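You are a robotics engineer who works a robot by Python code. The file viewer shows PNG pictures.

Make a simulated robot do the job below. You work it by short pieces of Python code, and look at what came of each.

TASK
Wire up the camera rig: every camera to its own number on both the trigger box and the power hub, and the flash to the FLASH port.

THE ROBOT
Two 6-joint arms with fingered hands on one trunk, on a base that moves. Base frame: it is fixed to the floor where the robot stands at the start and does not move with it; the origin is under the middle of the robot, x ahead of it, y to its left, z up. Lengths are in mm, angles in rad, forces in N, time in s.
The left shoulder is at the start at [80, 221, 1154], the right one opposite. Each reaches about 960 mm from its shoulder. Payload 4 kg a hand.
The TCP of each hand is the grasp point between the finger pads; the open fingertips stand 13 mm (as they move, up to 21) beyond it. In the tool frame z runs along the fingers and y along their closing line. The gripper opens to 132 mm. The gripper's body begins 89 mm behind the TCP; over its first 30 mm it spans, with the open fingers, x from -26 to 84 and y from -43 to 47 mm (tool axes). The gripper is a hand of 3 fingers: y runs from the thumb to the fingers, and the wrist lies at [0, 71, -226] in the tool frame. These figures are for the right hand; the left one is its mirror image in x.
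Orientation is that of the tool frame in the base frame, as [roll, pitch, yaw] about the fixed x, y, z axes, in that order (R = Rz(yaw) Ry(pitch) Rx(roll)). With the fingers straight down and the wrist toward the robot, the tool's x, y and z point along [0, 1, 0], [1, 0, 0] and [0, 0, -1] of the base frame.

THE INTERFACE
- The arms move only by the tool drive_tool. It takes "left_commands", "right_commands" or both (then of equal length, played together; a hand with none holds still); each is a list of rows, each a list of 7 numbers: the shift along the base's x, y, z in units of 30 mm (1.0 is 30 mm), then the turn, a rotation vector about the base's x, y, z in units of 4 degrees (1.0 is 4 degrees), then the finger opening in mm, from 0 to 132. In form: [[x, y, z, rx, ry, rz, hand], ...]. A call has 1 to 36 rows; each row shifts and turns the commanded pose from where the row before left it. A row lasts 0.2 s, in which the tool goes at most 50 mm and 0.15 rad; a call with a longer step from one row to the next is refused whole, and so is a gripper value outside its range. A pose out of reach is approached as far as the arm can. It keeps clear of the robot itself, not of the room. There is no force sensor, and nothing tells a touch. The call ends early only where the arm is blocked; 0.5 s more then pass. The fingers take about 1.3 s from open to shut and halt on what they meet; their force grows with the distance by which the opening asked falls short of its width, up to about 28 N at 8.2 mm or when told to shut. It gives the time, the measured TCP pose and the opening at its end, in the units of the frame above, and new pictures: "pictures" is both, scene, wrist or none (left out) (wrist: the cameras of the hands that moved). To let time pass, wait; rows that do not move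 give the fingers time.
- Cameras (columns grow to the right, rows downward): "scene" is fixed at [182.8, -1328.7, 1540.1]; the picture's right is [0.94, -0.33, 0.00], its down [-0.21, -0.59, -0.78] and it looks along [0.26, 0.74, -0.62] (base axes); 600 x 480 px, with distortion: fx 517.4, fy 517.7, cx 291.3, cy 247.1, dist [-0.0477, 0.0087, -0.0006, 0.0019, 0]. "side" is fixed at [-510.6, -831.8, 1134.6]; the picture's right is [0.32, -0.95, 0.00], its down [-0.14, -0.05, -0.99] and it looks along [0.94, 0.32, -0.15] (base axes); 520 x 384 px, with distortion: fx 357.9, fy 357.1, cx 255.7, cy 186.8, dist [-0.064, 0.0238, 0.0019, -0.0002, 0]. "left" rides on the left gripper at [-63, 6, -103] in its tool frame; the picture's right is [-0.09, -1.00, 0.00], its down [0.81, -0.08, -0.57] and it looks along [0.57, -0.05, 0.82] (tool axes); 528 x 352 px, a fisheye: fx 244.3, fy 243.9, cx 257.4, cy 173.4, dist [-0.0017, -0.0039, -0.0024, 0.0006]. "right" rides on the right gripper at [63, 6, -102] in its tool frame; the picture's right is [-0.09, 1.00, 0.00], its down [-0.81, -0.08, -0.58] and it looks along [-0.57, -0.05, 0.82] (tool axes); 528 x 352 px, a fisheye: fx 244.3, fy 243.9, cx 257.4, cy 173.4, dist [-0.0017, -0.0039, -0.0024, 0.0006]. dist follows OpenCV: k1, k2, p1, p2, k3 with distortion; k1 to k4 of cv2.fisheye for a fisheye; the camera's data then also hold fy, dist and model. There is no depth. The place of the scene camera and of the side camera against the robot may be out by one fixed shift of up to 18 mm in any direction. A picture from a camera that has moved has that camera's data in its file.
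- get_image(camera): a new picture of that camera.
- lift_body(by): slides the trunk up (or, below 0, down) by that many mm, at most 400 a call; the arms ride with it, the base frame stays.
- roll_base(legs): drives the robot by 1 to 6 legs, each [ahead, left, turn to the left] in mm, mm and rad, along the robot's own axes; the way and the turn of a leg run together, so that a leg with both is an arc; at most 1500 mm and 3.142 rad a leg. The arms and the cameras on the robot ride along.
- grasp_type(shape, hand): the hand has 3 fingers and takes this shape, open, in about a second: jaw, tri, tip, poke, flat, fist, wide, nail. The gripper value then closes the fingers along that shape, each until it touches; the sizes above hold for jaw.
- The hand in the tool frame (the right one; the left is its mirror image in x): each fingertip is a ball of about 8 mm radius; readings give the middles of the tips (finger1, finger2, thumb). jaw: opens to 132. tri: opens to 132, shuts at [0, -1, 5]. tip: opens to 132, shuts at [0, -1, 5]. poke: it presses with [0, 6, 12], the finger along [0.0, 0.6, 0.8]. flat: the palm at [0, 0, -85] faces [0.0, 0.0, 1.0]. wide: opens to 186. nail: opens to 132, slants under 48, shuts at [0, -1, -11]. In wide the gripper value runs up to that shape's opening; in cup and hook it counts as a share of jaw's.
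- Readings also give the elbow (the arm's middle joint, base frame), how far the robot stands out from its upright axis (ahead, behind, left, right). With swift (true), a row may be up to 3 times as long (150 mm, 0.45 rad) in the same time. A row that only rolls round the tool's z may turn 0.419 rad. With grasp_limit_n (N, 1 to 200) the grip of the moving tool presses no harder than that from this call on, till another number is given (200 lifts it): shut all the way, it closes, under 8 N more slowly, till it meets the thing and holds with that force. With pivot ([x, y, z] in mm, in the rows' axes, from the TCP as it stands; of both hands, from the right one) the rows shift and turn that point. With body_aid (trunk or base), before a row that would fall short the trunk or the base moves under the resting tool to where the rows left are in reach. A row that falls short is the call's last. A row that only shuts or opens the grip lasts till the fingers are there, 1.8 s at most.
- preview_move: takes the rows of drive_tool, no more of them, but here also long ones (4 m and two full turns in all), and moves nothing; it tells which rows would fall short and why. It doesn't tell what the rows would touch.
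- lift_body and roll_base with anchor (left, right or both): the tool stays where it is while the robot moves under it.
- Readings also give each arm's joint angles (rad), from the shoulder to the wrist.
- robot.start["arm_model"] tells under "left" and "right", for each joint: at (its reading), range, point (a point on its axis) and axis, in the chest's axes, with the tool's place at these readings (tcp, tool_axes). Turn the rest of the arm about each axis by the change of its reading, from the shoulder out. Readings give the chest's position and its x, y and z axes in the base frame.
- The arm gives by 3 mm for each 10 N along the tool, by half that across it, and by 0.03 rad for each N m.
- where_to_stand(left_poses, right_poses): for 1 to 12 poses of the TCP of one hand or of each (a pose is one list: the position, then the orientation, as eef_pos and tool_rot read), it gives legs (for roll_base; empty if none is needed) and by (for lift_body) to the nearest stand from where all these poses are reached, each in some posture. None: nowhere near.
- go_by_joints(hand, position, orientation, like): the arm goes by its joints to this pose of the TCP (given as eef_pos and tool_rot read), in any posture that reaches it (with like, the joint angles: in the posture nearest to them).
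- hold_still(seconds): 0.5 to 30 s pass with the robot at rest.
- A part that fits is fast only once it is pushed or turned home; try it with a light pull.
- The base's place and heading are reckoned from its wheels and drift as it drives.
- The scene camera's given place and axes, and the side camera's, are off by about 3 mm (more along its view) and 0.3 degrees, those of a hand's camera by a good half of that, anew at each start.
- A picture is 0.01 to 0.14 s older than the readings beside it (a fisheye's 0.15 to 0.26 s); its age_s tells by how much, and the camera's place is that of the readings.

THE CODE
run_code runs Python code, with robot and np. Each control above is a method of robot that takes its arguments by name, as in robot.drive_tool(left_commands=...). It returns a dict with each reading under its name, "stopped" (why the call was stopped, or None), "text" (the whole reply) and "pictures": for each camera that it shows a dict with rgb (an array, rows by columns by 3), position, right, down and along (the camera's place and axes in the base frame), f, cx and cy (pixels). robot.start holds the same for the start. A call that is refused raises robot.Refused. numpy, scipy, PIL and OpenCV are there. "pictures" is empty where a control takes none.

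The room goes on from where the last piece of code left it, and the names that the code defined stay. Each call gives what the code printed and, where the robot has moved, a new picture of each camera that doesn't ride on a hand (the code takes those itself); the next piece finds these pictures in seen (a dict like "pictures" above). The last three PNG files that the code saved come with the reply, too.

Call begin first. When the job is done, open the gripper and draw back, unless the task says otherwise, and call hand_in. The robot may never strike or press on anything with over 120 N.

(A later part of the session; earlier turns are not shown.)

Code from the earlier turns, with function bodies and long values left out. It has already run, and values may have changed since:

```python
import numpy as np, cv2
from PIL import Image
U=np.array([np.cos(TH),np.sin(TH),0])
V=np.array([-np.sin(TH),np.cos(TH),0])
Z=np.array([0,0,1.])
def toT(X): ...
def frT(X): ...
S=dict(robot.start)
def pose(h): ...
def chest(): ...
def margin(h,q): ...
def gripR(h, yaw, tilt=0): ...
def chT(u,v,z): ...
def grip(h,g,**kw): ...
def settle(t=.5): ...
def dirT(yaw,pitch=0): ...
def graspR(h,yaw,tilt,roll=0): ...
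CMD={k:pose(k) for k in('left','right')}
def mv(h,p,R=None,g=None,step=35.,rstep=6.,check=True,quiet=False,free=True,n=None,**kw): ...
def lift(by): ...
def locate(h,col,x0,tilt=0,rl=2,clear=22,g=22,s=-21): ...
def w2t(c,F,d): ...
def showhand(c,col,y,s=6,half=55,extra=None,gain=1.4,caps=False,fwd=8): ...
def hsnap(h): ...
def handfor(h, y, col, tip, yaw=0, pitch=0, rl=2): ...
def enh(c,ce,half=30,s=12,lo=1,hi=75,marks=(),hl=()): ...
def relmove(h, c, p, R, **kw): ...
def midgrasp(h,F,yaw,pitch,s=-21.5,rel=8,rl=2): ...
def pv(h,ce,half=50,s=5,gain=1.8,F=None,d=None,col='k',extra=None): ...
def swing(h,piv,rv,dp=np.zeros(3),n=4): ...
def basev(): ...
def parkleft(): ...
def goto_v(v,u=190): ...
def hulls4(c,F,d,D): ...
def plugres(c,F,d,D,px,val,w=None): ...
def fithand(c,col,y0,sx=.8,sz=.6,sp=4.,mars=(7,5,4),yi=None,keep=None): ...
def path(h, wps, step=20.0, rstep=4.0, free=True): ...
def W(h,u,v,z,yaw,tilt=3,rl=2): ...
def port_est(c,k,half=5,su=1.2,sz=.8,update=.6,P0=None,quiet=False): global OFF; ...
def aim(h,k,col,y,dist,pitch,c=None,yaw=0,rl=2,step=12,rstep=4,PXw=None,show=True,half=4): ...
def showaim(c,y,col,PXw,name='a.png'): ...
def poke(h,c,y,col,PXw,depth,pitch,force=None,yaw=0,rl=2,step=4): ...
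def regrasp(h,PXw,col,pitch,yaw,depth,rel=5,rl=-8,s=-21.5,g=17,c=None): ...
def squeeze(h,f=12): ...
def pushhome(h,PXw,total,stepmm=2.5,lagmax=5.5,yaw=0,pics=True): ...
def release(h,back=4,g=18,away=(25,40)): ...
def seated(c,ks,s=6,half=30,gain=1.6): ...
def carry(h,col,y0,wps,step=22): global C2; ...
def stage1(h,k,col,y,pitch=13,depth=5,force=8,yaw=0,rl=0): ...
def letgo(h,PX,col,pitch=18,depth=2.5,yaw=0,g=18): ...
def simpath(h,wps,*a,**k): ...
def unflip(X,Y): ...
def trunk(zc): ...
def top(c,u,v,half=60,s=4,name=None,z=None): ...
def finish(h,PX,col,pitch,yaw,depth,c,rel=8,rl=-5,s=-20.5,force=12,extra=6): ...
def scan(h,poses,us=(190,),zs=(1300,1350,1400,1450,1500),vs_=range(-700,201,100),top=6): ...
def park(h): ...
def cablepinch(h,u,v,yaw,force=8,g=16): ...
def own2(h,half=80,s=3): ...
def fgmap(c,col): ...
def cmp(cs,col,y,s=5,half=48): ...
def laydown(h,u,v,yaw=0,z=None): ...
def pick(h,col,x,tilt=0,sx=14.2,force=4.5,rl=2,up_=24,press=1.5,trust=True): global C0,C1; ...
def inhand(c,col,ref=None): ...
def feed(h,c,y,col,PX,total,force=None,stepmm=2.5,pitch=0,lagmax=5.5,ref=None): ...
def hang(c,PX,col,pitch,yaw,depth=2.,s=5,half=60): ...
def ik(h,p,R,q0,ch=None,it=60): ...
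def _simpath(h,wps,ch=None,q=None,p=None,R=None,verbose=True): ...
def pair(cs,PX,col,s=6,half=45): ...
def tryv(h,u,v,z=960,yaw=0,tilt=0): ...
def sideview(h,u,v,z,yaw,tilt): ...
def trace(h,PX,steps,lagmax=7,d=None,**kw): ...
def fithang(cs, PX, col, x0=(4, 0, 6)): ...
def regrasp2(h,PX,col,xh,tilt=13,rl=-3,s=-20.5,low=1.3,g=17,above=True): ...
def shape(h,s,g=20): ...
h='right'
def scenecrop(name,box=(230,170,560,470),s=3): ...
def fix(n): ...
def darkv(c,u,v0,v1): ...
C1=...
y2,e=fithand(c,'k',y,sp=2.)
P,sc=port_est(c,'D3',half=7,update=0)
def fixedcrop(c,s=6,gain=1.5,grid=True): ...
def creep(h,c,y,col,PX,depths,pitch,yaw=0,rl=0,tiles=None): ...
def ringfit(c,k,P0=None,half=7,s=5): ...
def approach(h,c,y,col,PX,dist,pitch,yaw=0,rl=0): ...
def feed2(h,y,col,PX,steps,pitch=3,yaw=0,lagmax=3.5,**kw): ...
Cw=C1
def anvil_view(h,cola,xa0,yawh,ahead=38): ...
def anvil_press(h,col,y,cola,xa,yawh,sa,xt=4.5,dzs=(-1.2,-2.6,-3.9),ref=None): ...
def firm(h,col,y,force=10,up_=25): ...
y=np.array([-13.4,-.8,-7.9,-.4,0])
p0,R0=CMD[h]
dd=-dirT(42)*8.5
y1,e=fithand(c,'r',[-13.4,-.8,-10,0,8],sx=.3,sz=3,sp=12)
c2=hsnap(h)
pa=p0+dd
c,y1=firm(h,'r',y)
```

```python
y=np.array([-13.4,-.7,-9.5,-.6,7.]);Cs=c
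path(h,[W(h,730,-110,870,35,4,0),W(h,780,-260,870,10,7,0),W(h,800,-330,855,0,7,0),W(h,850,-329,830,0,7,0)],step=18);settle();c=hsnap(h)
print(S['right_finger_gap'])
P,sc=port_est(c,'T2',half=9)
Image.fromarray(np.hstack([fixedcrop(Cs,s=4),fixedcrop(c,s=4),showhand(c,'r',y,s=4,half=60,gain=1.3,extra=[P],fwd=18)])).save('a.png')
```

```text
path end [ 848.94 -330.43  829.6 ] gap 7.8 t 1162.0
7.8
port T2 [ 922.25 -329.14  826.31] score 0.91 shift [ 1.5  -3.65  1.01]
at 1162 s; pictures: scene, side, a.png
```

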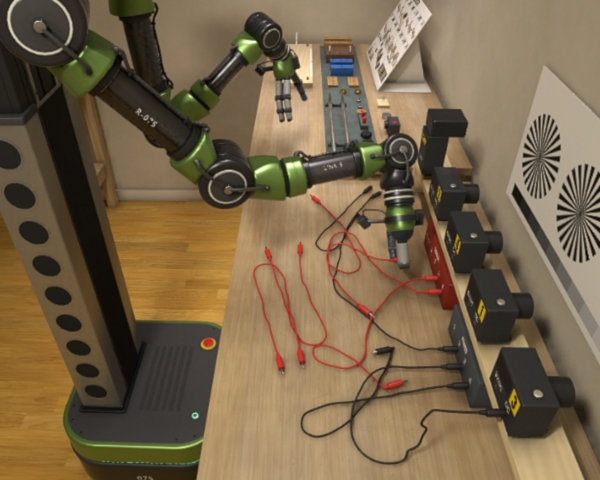

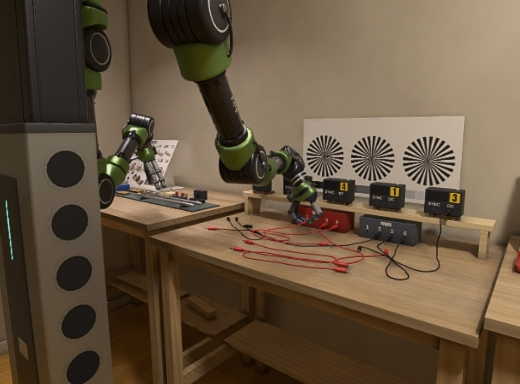

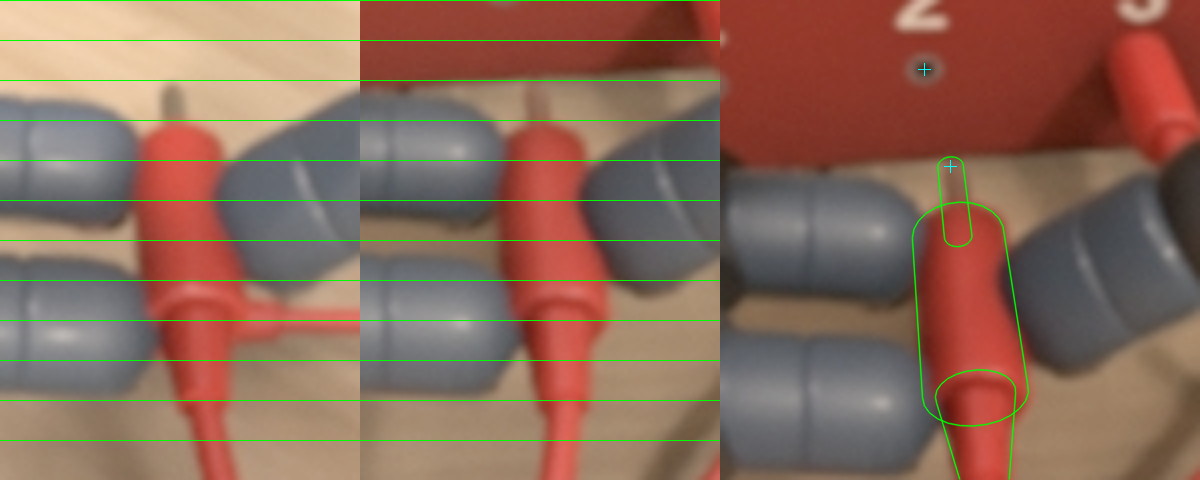

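```python
y=np.array([-13.4,-1.2,-9.4,-1.5,6.5])
c,PX=aim(h,'T2','r',y,20,0,c=c,PXw=P,rl=0)
c,PX=aim(h,'T2','r',y,8,0,c=c,PXw=PX,rl=0)
showaim(c,y,'r',PX)
```

```text
port T2 [ 922.85 -329.53  826.06] score 0.90 shift [ 1.2  -1.86  0.76]
  tip to port: along 20.6, left -0.0, up -0.8 gap 8.1
port T2 [ 923.41 -329.62  825.89] score 0.82 shift [ 1.04 -0.83  0.59]
  tip to port: along 7.3, left 0.4, up -0.2 gap 8.1
at 1166 s; pictures: scene, side, a.png
```

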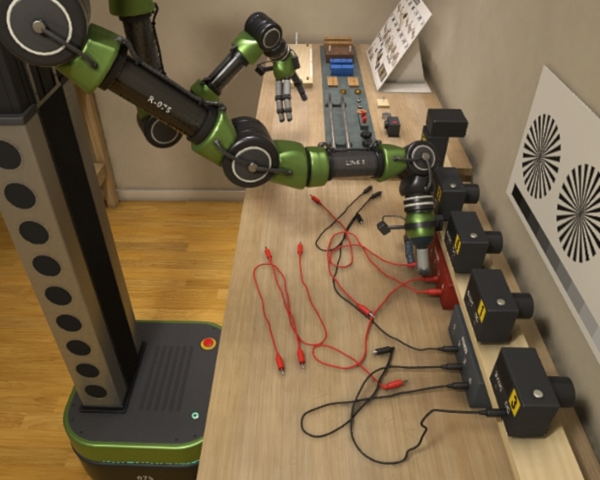

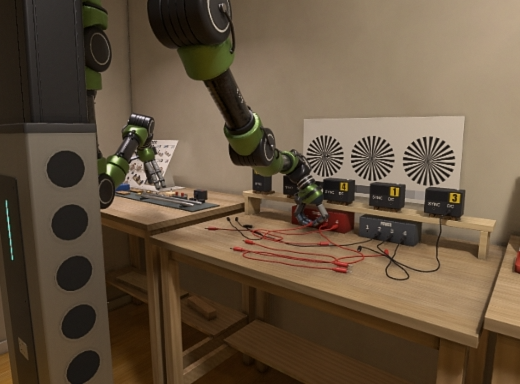

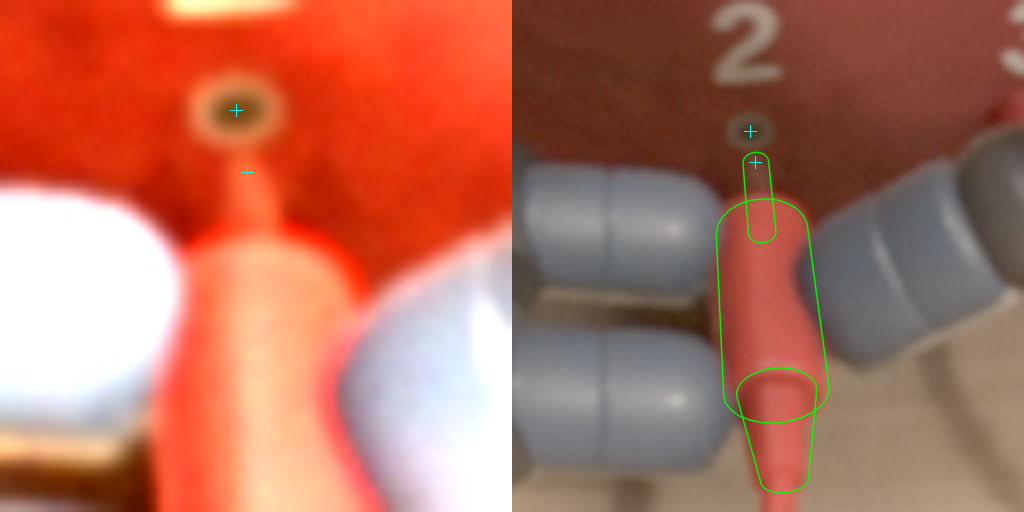

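```python
c,t0=approach(h,c,y,'r',PX,1.5,0);print(toT(CMD[h][0]-c['tcp']))
c,tiles=feed2(h,y,'r',PX,[2,2,2,2],pitch=0,lagmax=3.)
Image.fromarray(np.hstack([t0]+tiles)).save('a.png')
```

```text
[0.18 1.38 0.88]
  tip-port [-0.   0.1 -0.7] lag [-0.3  1.   0.1] gap 7.6
  tip-port [ 2.5 -0.4 -0.4] lag [-0.8  1.5 -0.2] gap 7.6
  tip-port [ 3.5  0.2 -0.8] lag [0.2 1.  0.2] gap 7.5
  tip-port [ 5.3 -1.2 -1.6] lag [0.4 2.3 1. ] gap 7.5
at 1172 s; pictures: scene, side, a.png
```

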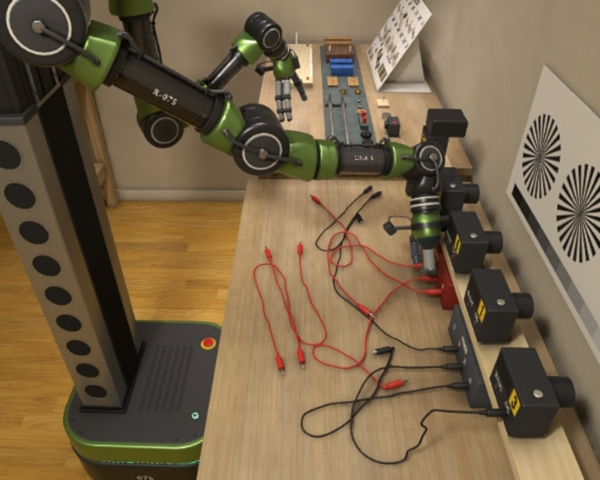

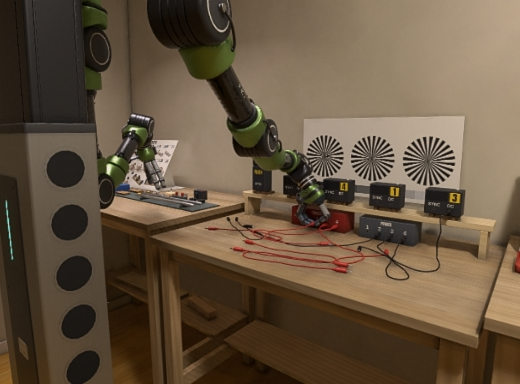

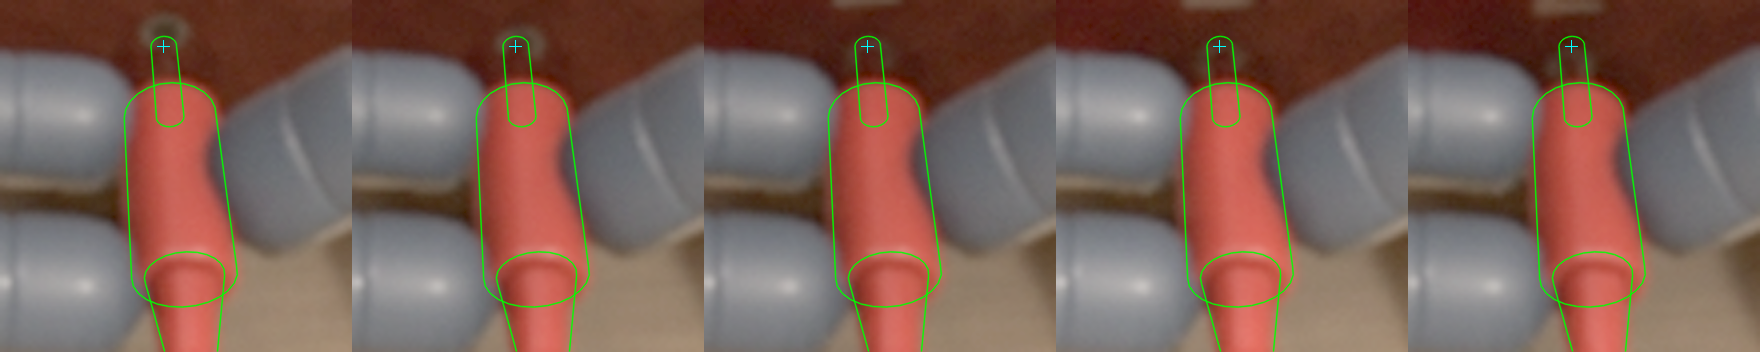

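```python
c,tiles=feed2(h,y,'r',PX,[2,2,2,1.5,1.5],pitch=0,lagmax=3.3,grasp_limit_n=13)
Image.fromarray(np.hstack(tiles)).save('a.png')
```

```text
tip-port [ 6.5 -1.3 -0.6] lag [ 1.2  2.5 -0.1] gap 7.2
  tip-port [ 9.6 -0.6 -1.8] lag [0.1 1.7 1.2] gap 7.1
  tip-port [ 9.7 -0.5 -1.7] lag [2.  1.6 1. ] gap 7.1
  tip-port [10.5 -0.1 -2.1] lag [2.7 1.3 1.4] gap 7.2
  tip-port [10.8 -1.1 -2.4] lag [3.9 2.4 1.7] gap 7.4
at 1179 s; pictures: scene, side, a.png
```

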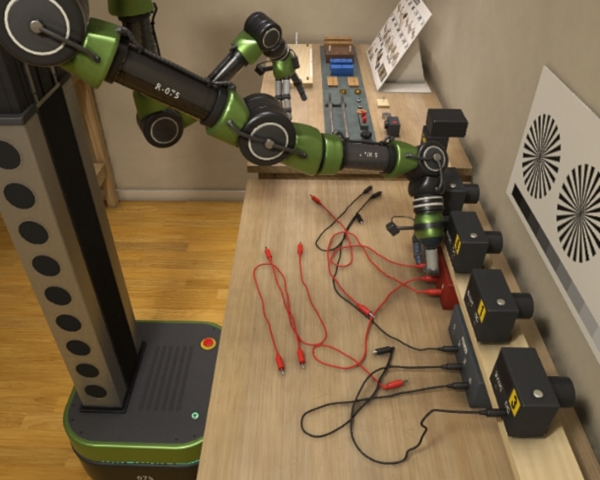

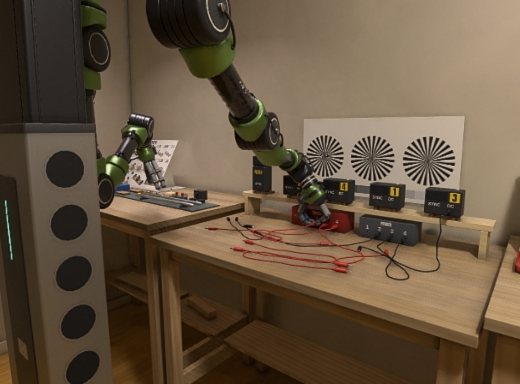

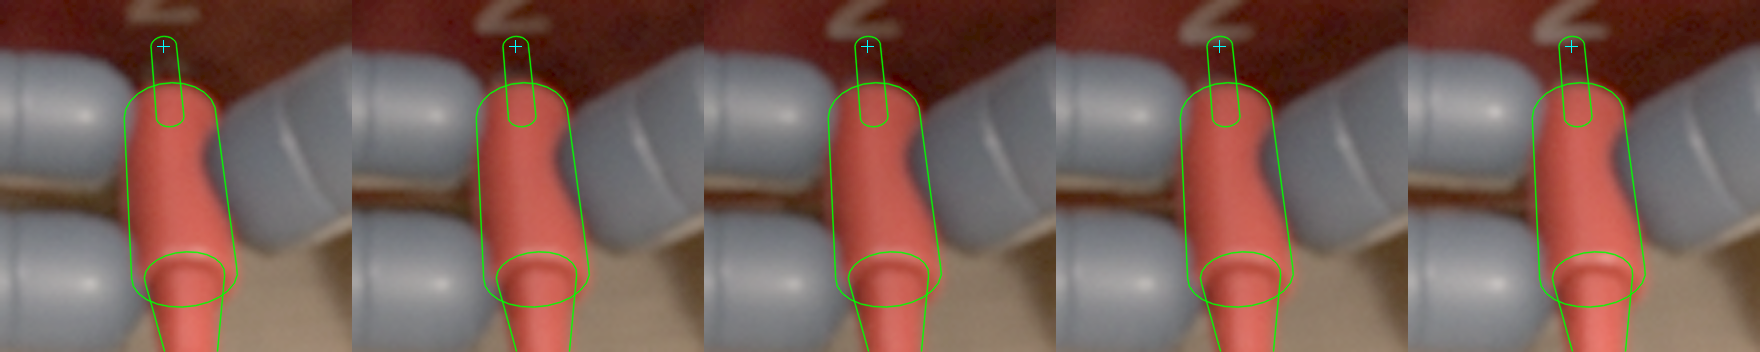

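```python
def backgrip(h,y,col,PX,lag,back=7,down=1.,force=16,dv=0):
    p,R=CMD[h];p=p-U*max(lag-.3,0)
    mv(h,p,R,step=2,free=False,quiet=True,check=False)
    grip(h,14,grasp_limit_n=200)
    mv(h,p-U*back-Z*down+V*dv,R,step=2.5,free=False,quiet=True,check=False);settle()
    y2=y.copy();y2[0]+=np.sign(y[0])*back;y2[2]-=down-back*np.sin(np.radians(y[4]))*0
    c=hsnap(h);t0=showhand(c,col,y2,s=4,half=44,gain=1.8)
    squeeze(h,force);c=hsnap(h)
    return y2,[t0,showhand(c,col,y2,s=4,half=44,gain=1.8)]
def sheet(tiles,name='a.png',n=5):
    tiles=list(tiles)
    if len(tiles)<=n: Image.fromarray(np.hstack(tiles)).save(name);return
    while len(tiles)%n: tiles.append(tiles[-1]*0)
    Image.fromarray(np.vstack([np.hstack(tiles[i:i+n]) for i in range(0,len(tiles),n)])).save(name)
y2,t1=backgrip(h,y,'r',PX,3.9,back=7,down=1.)
c,t2=feed2(h,y2,'r',PX,[2.5,2.5,2,2,1.5,1.5,1.5,1.5],pitch=0,lagmax=6.5)
sheet(t1+t2[1:2]+t2[-2:]);print(S['right_fingertips'])
```

```text
tip-port [11.4 -0.9 -0.7] lag [2.  2.2 0.8] gap 7.2
  tip-port [12.5 -0.8 -1.5] lag [3.5 2.2 1.5] gap 7.2
  tip-port [13.2 -0.5 -1.8] lag [4.7 1.9 1.8] gap 7.2
  tip-port [16.6  0.6 -1.1] lag [3.4 0.8 1.1] gap 7.2
  tip-port [16.7  0.6 -1.3] lag [4.8 0.8 1.3] gap 7.2
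  tip-port [17.   0.6 -1.2] lag [5.9 0.8 1.2] gap 7.1
  tip-port [18.2 -0.4 -2. ] lag [6.2 2.  2. ] gap 7.2
  tip-port [18.5 -0.5 -2.2] lag [7.5 2.  2.1] gap 7.3
[[12.5, 9.6, -11.8], [-12.1, 10.2, -11.9], [0.4, -12.5, -13.1]]
at 1194 s; pictures: scene, side, a.png
```

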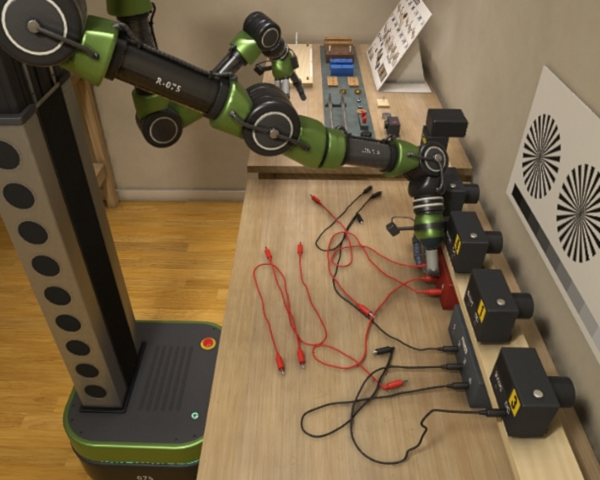

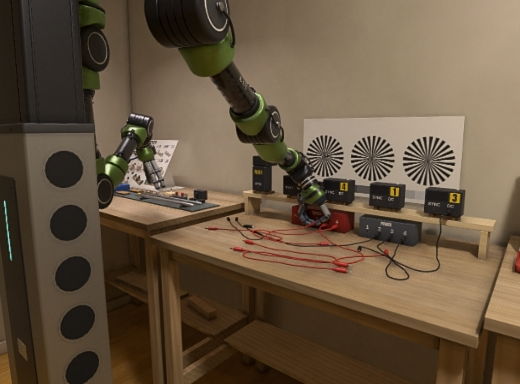

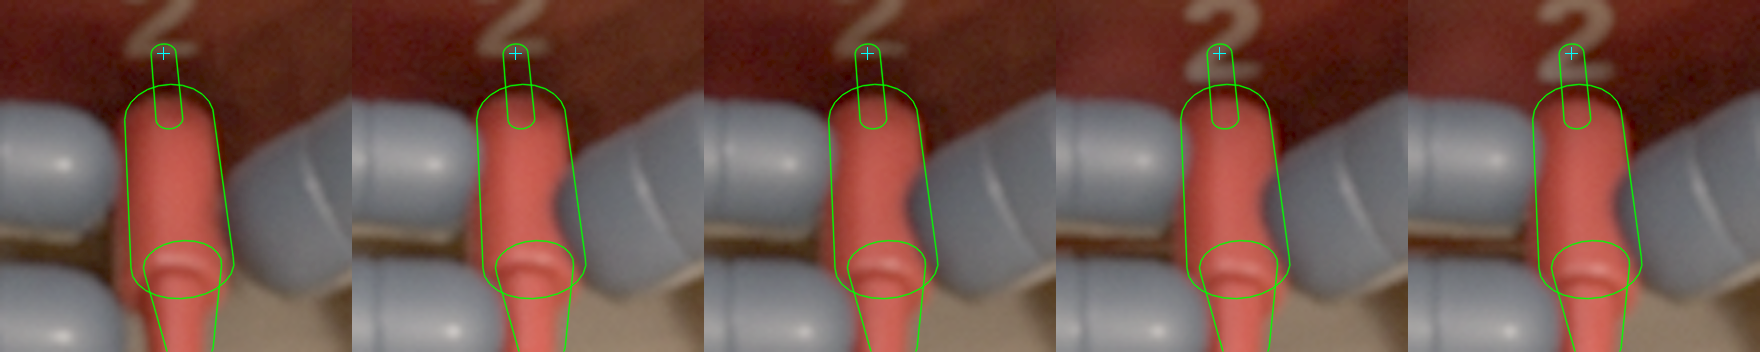

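```python
def unhand(h,lag=7,g=20):
    p,R=CMD[h];mv(h,p-U*(lag*.55),R,step=2,free=False,quiet=True,check=False);grip(h,0,grasp_limit_n=1);mv(h,p-U*lag,R,step=2,free=False,quiet=True,check=False);grip(h,g,grasp_limit_n=200)
    p,R=CMD[h];path(h,[(p-U*4+Z*14,R),(p-U*30+Z*38,R)],step=10)
unhand(h)
mv(h,frT([862,-365,872]),gripR(h,42,25),quiet=True,g=40);settle();cb=hsnap(h)
sheet(seated(cb,['T2','T3','T4'],s=5,half=42))
```

```text
path end [ 879.4  -329.88  853.1 ] gap 19.8 t 1200.1
at 1204 s; pictures: scene, side, a.png
```

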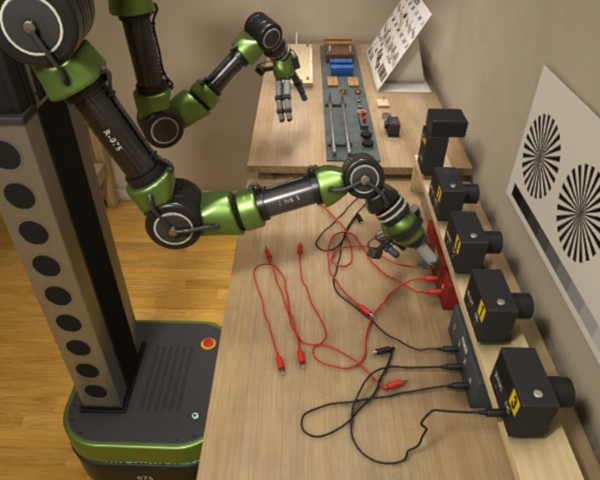

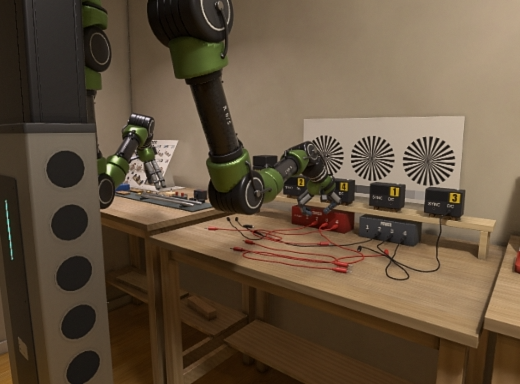

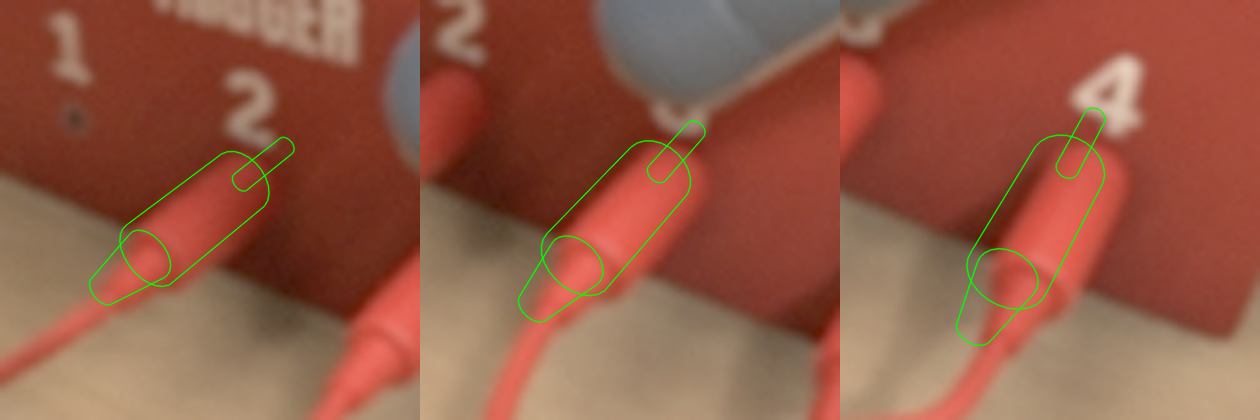

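```python
mv(h,frT([780,-380,930]),gripR(h,20,10),quiet=True);park('right')
def reach(hh,poses,vb,zc,ub=191):
    # margin of the best IK solution near the usual posture, for full poses
    out=[]
    sv={k:S[k] for k in('chest position',)}
    for p,R in poses:
        out.append((p,R))
    return out
```

```text
at 1207 s; pictures: scene, side
```

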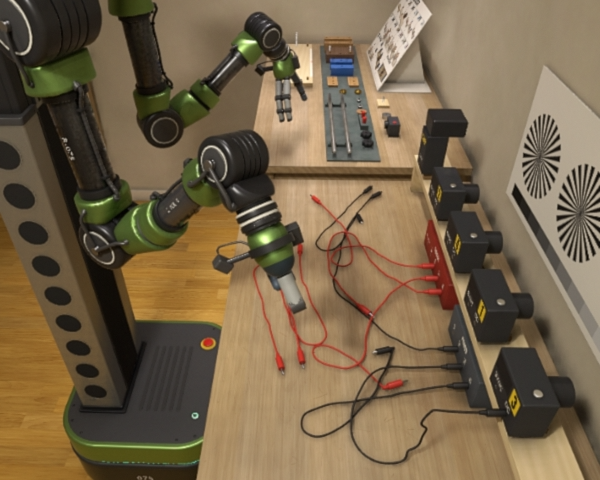

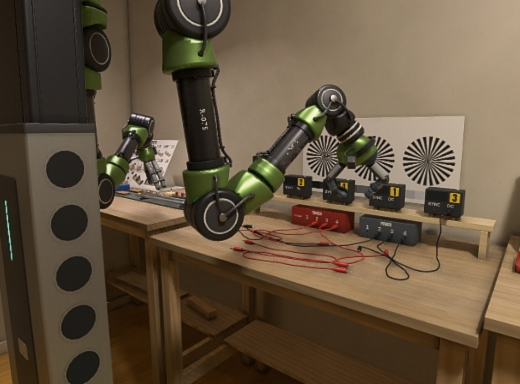

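```python
def reach(hh,poses,vb,zc,ub=191):
    ch=chT(ub,vb,zc);out=[]
    for (u,v,z,yaw,tilt,rl) in poses:
        q0=[0,.6,0,1.2,-.6,-1.5,-1.6-np.radians(yaw)*(.7 if hh=='right' else -.7)]
        q,e=ik(hh,frT([u,v,z]),graspR(hh,yaw,tilt,rl),q0,ch);out.append(round(float(margin(hh,q)),2) if e<2e-3 else -1)
    return out
poses=[(597,-578,800,-76,0,2),(638,-572,806,0,0,1),(638,-572,806,-25,0,1),(900,-289,816,0,6,22),(870,-289,850,0,6,22)]
for vb in(-400,-470,-540,-600):
    for zc in(1330,1365,1400): print(vb,zc,reach('left',poses,vb,zc))
```

```text
-400 1330 [0.44, -1, 0.03, 0.41, 0.24]
-400 1365 [0.52, -1, 0.12, 0.52, 0.34]
-400 1400 [0.61, 0.07, 0.21, 0.57, 0.43]
-470 1330 [0.45, -1, 0.01, 0.43, 0.27]
-470 1365 [0.53, -1, 0.08, 0.53, 0.36]
-470 1400 [0.61, -1, 0.17, 0.65, 0.45]
-540 1330 [0.48, -1, 0.02, 0.47, 0.31]
-540 1365 [0.57, -1, 0.1, 0.57, 0.4]
-540 1400 [0.65, -1, 0.18, 0.63, 0.5]
-600 1330 [0.53, -1, 0.07, 0.52, 0.35]
-600 1365 [0.62, -1, 0.14, 0.63, 0.45]
-600 1400 [0.71, -1, 0.22, 0.55, 0.55]
at 1207 s; pictures: none, as the robot has not moved
```

```python
print(reach('left',[(597,-578,800,-76,0,2),(638,-572,806,-8,0,1),(675,-572,836,-8,0,1),(900,-289,816,0,6,22)],-470,1410,160))
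lift(1410-chest()[0][2])
goto_v(-470,160)
h='left'
if S['left_shape']!='nail': shape(h,'nail')
mv(h,*W(h,620,-350,900,-50,5),quiet=True,g=20,grasp_limit_n=200)
x,img=locate(h,'r',[600.7,-593,-76],g=20,s=-15,clear=18)
Image.fromarray(img).save('a.png')
```

```text
[0.68, 0.12, 0.12, -1]
base None [ 159.09 -471.58] -0.3702553017881293
plug [ 604.48 -589.86  806.66  -75.49   -0.11] 0.28
at 1216 s; pictures: scene, side, a.png
```

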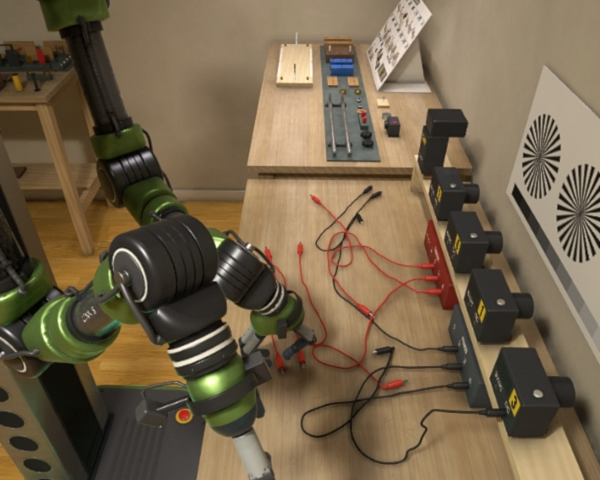

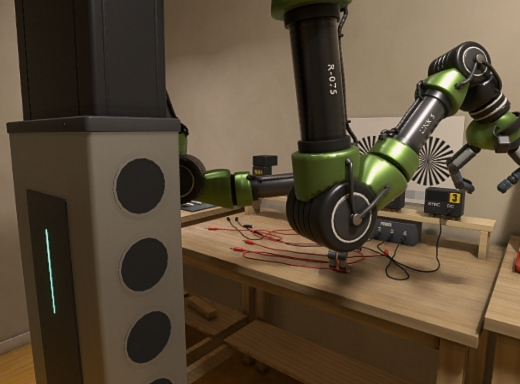

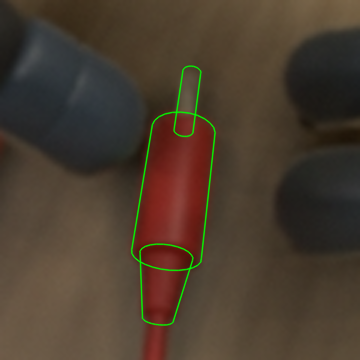

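```python
y=pick(h,'r',x,sx=14.2);Cw=C1
path(h,[W(h,625,-585,850,-45,0,1)],step=15)
xa,img,c=anvil_view(h,'r',[644,-575,-82],-10)
Image.fromarray(np.hstack([img,fixedcrop(Cw,s=4),fixedcrop(c,s=4)])).save('b.png')
```

```text
left at [ 600.92 -576.11  798.9 ] err [ 1.14 -0.22  2.52] [ 0.01 -0.49  0.24] gap 20.1 t 1217.8
[[-12.6, 17.3, -10.6], [11.8, 18.6, -10.7], [0.2, -18.2, -12.8]]
before closing [15.18  0.04 -7.64  0.24  0.23] 0.24
path end [ 600.33 -577.93  798.8 ] gap 20.3 t 1218.8
before closing [14.18  0.56 -7.6   0.31  0.2 ] 0.24
in hand [13.49 -0.29 -8.79 -0.33  1.18] 0.37 8.9
path end [ 626.19 -585.63  849.1 ] gap 8.3 t 1223.9
anvil [ 639.29 -577.07  807.12  -80.99   -0.12] 0.49 gap 8.5
at 1227 s; pictures: scene, side, a.png, b.png
```

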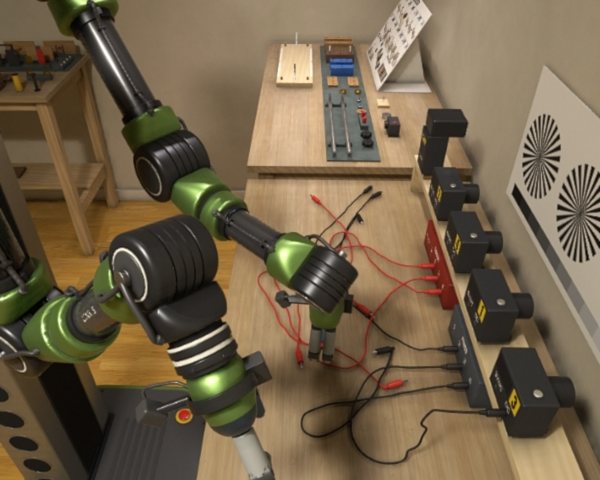

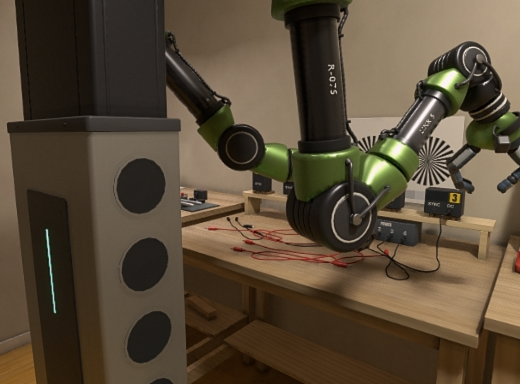

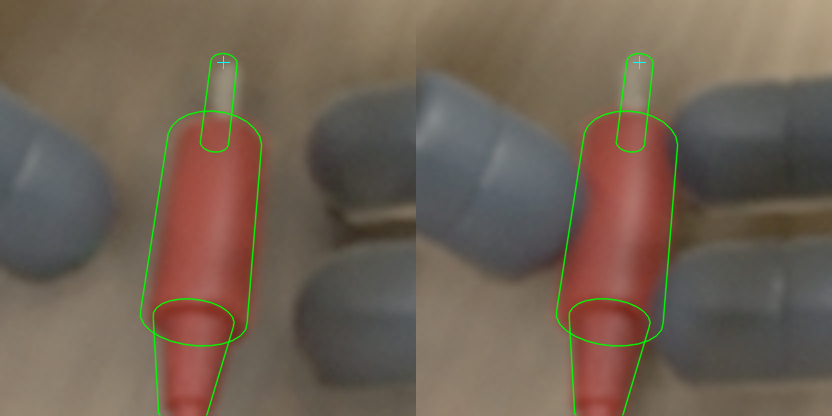

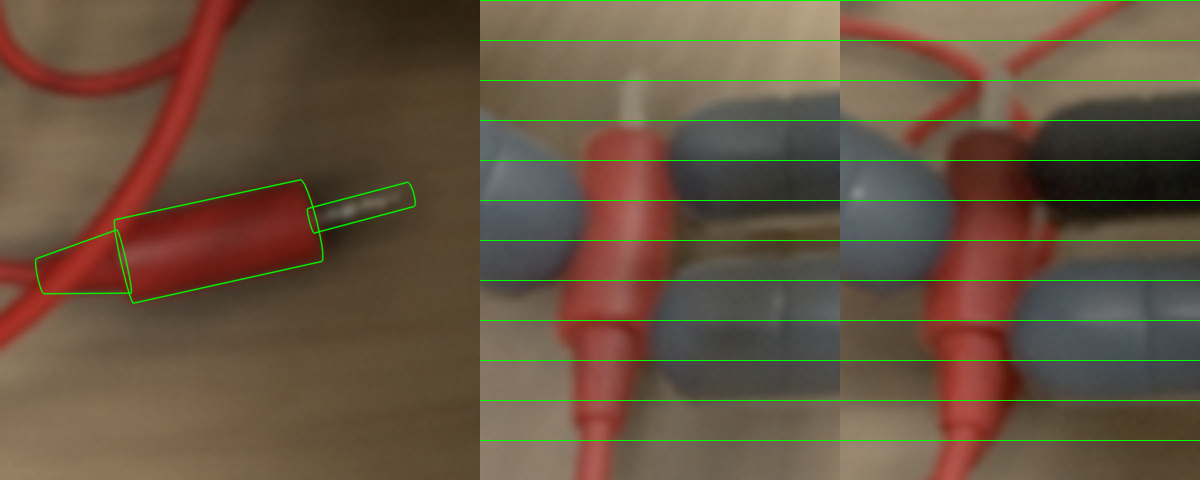

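```python
y=np.array([14.0,-.3,-7.9,-.3,0]);print(simpath(h,[W(h,640,-556,806,-8,0,1)],verbose=False)[1:])
tiles=anvil_press(h,'r',y,'r',xa,-8,-21.5,xt=3.5,dzs=(-1.3,-2.6,-3.6),ref=Cw)
sheet(tiles)
```

```text
(np.float64(0.09972046334958762), np.float64(1.2247021984023656e-05))
path end [ 639.89 -557.29  813.4 ] gap 8.5 t 1229.6
  hover err [ 0.72 -0.37 -0.11]
   -1.3 [-0.64 -1.31 -0.01] 7.2
   -2.6 [-0.53 -0.74 -0.41] 7.8
   -3.6 [-0.52 -0.2  -4.71] 7.9
at 1234 s; pictures: scene, side, a.png
```

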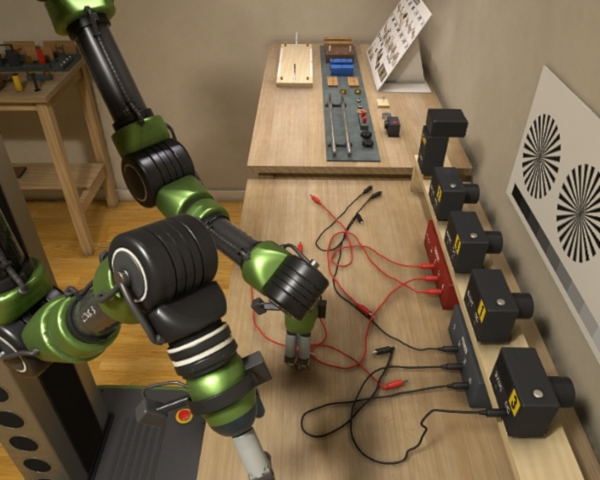

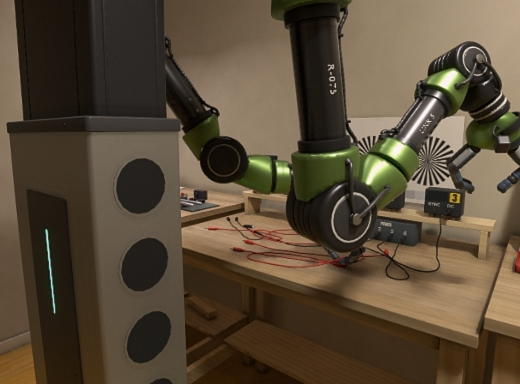

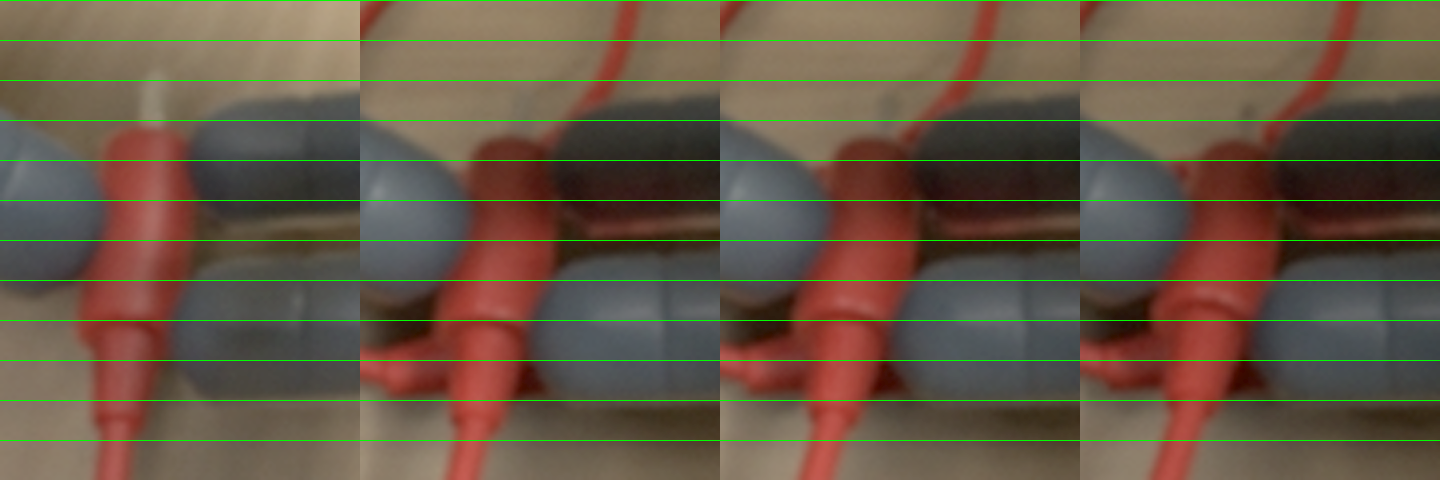

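```python
def press2(h,yawh,shift,dzs,lift_=5):
    p0,R0=CMD[h];dd=dirT(yawh)*shift
    path(h,[(p0+Z*lift_,R0),(p0+Z*lift_+dd,R0)],step=3,free=False);tiles=[]
    for dz in dzs:
        mv(h,p0+dd+Z*dz,R0,step=1.5,free=False,quiet=True);settle(.5);tiles.append(fixedcrop(hsnap(h),s=4));print(toT(pose(h)[0]),S[h+'_finger_gap'])
    return tiles
tiles=press2(h,-8,-6.5,(2.5,1.,-.3),lift_=4)
sheet([fixedcrop(Cw,s=4)]+tiles)
```

```text
path end [ 633.02 -556.35  811.9 ] gap 7.7 t 1235.4
[ 631.77 -555.86  810.6 ] 7.7
[ 631.96 -555.79  810.2 ] 7.7
[ 634.58 -555.66  809.8 ] 7.8
at 1239 s; pictures: scene, side, a.png
```

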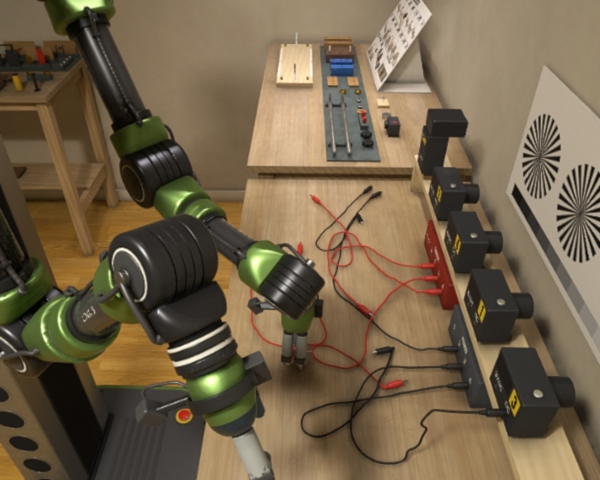

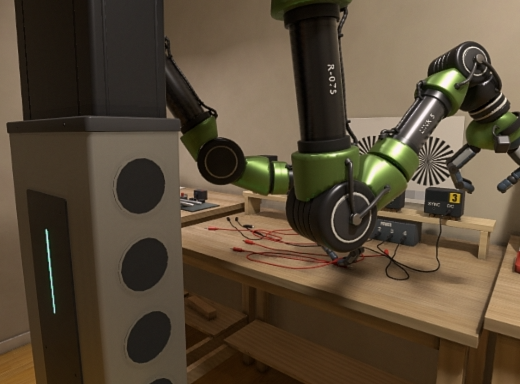

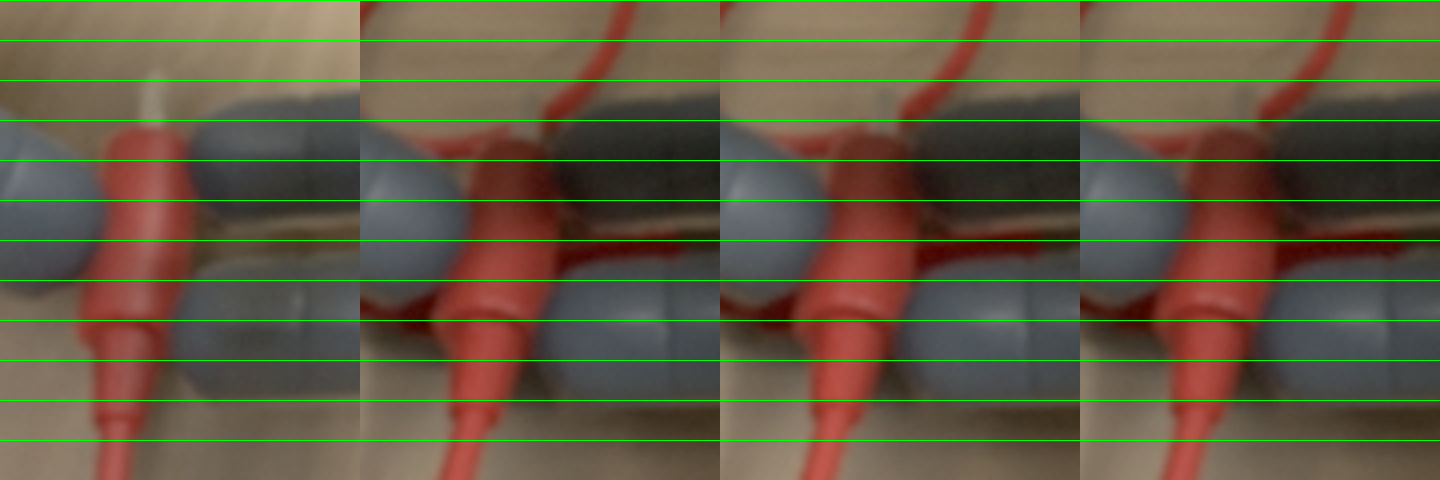

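```python
tiles=press2(h,-8,4.5,(2.,0,-1.5),lift_=4.5)
sheet([fixedcrop(Cw,s=4)]+tiles);print(S['left_fingertips'])
```

```text
path end [ 636.5  -557.07  811.5 ] gap 7.7 t 1240.1
[ 637.1  -556.95  809.8 ] 7.7
[ 636.96 -557.43  807.3 ] 7.8
[ 636.96 -557.43  807.1 ] 7.9
[[-12.1, 12.0, -10.0], [11.3, 12.2, -11.2], [-0.9, -12.9, -11.8]]
at 1244 s; pictures: scene, side, a.png
```

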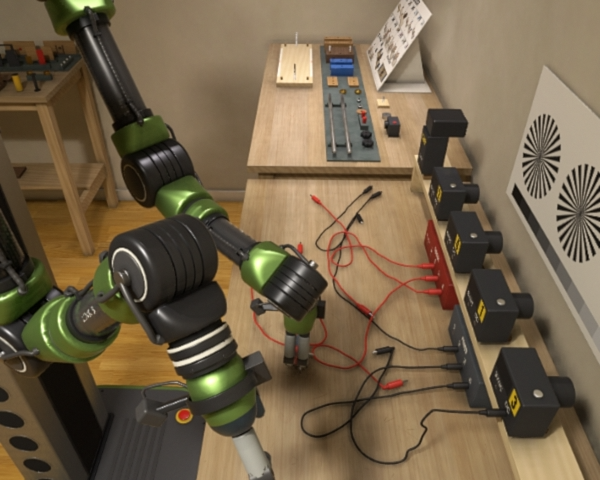

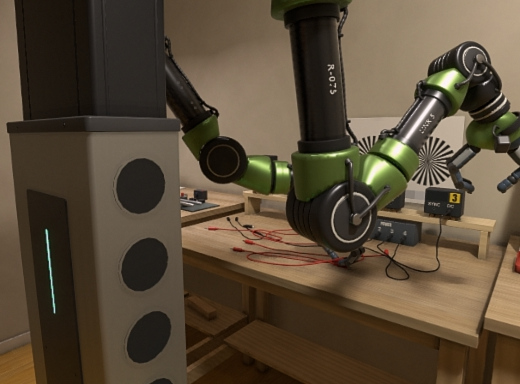

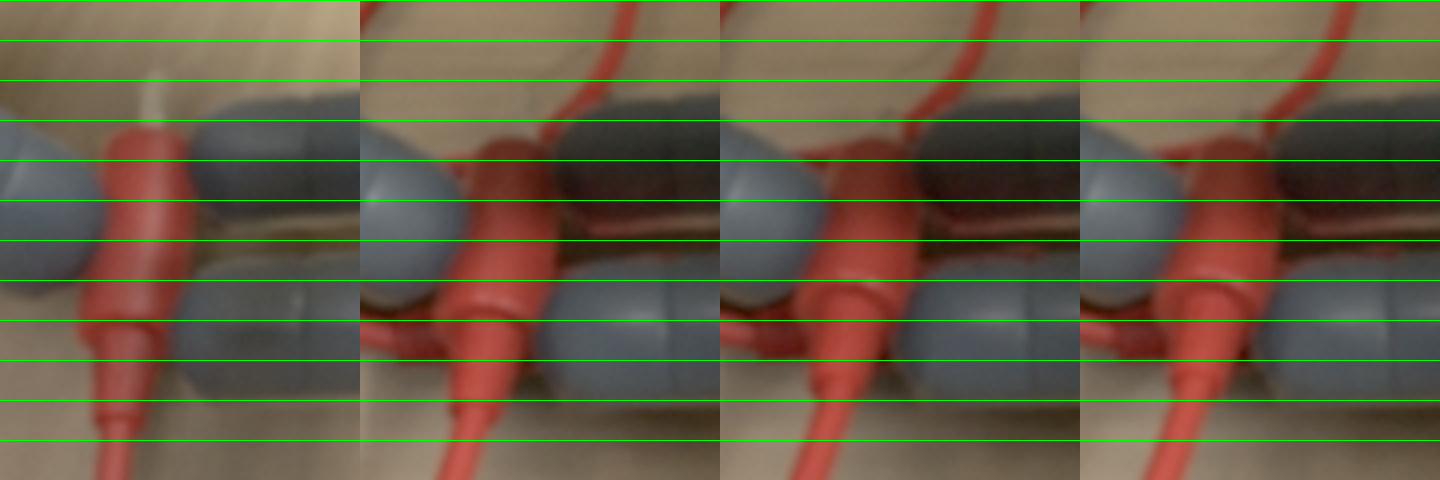

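```python
grip(h,0,grasp_limit_n=2)
p0,R0=CMD[h];dd=-dirT(-8)*22.5
print(simpath(h,[(p0+Z*14+dd,R0),(p0+dd,R0)],verbose=False)[1:])
path(h,[(p0+Z*14,R0),(p0+Z*14+dd,R0)],step=4,free=False);settle();tiles=[fixedcrop(Cw,s=4),fixedcrop(hsnap(h),s=4)]
for z in(810,807.5):
    p=p0+dd;p[2]=z;mv(h,p,R0,step=1.5,free=False,quiet=True);settle(.5);tiles.append(fixedcrop(hsnap(h),s=4));print(toT(pose(h)[0]),S[h+'_finger_gap'])
sheet(tiles)
```

```text
(np.float64(0.0160301448951643), np.float64(4.194017889199137e-06))
path end [ 614.77 -554.98  819.  ] gap 8.8 t 1246.5
[ 614.2  -554.02  810.3 ] 8.7
[ 613.62 -554.46  807.  ] 9.0
at 1251 s; pictures: scene, side, a.png
```

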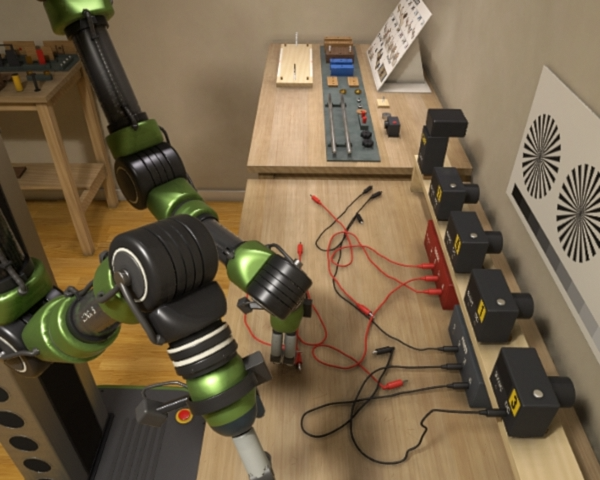

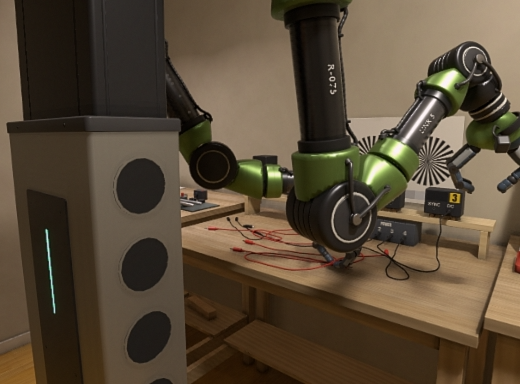

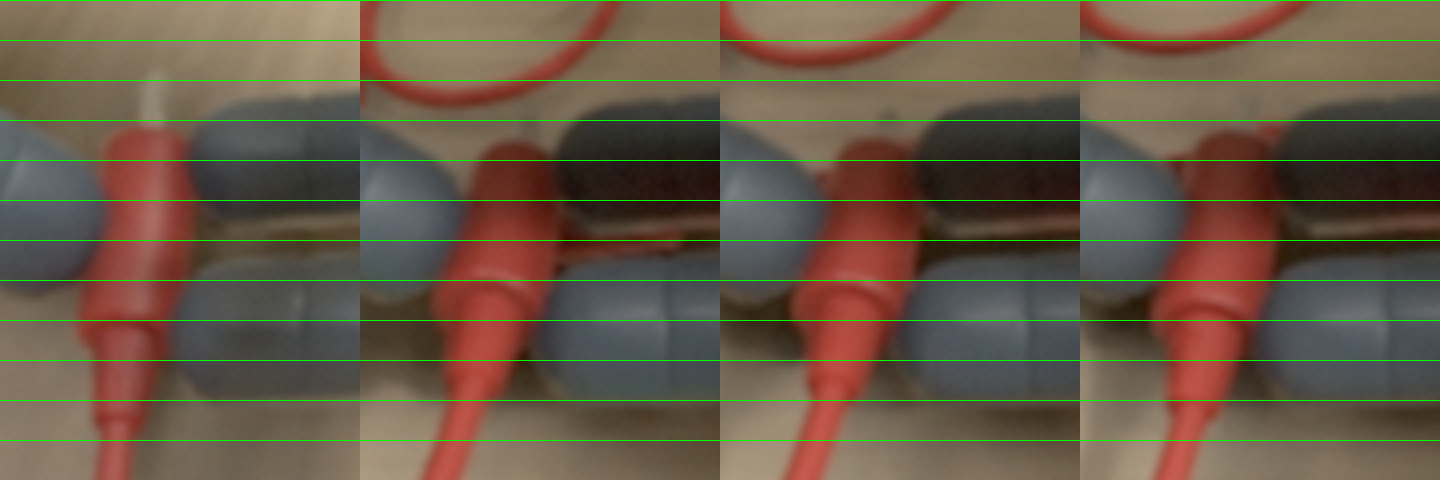

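```python
p=CMD[h][0]-Z*1.7;mv(h,p,R0,step=1.5,free=False,quiet=True);settle(.5)
grip(h,0,grasp_limit_n=4);grip(h,0,grasp_limit_n=8)
path(h,[(p+Z*10+U*3,R0),W(h,690,-520,850,-15,5,1)],step=10);settle();c=hsnap(h)
for y0_ in([14,-.3,-10,0,5],[12.5,-.3,-10,0,5]):
    y1,e=fithand(c,'r',y0_,sx=.3,sz=3,sp=8);print(y1,e)
print(S['left_fingertips'],S['left_finger_gap'])
sheet([fixedcrop(Cw,s=4),fixedcrop(c,s=4),showhand(c,'r',y1,s=4,half=60,gain=1.5)])
```

```text
path end [ 690.23 -519.25  849.9 ] gap 8.5 t 1255.5
[15.    0.51 -6.04  2.36  4.54] 0.4237849805029247
[13.87  0.5  -6.8   1.92  7.98] 0.43946105443272915
[[-12.5, 11.4, -10.9], [12.7, 11.8, -10.8], [-0.1, -12.1, -13.1]] 8.5
at 1256 s; pictures: scene, side, a.png
```

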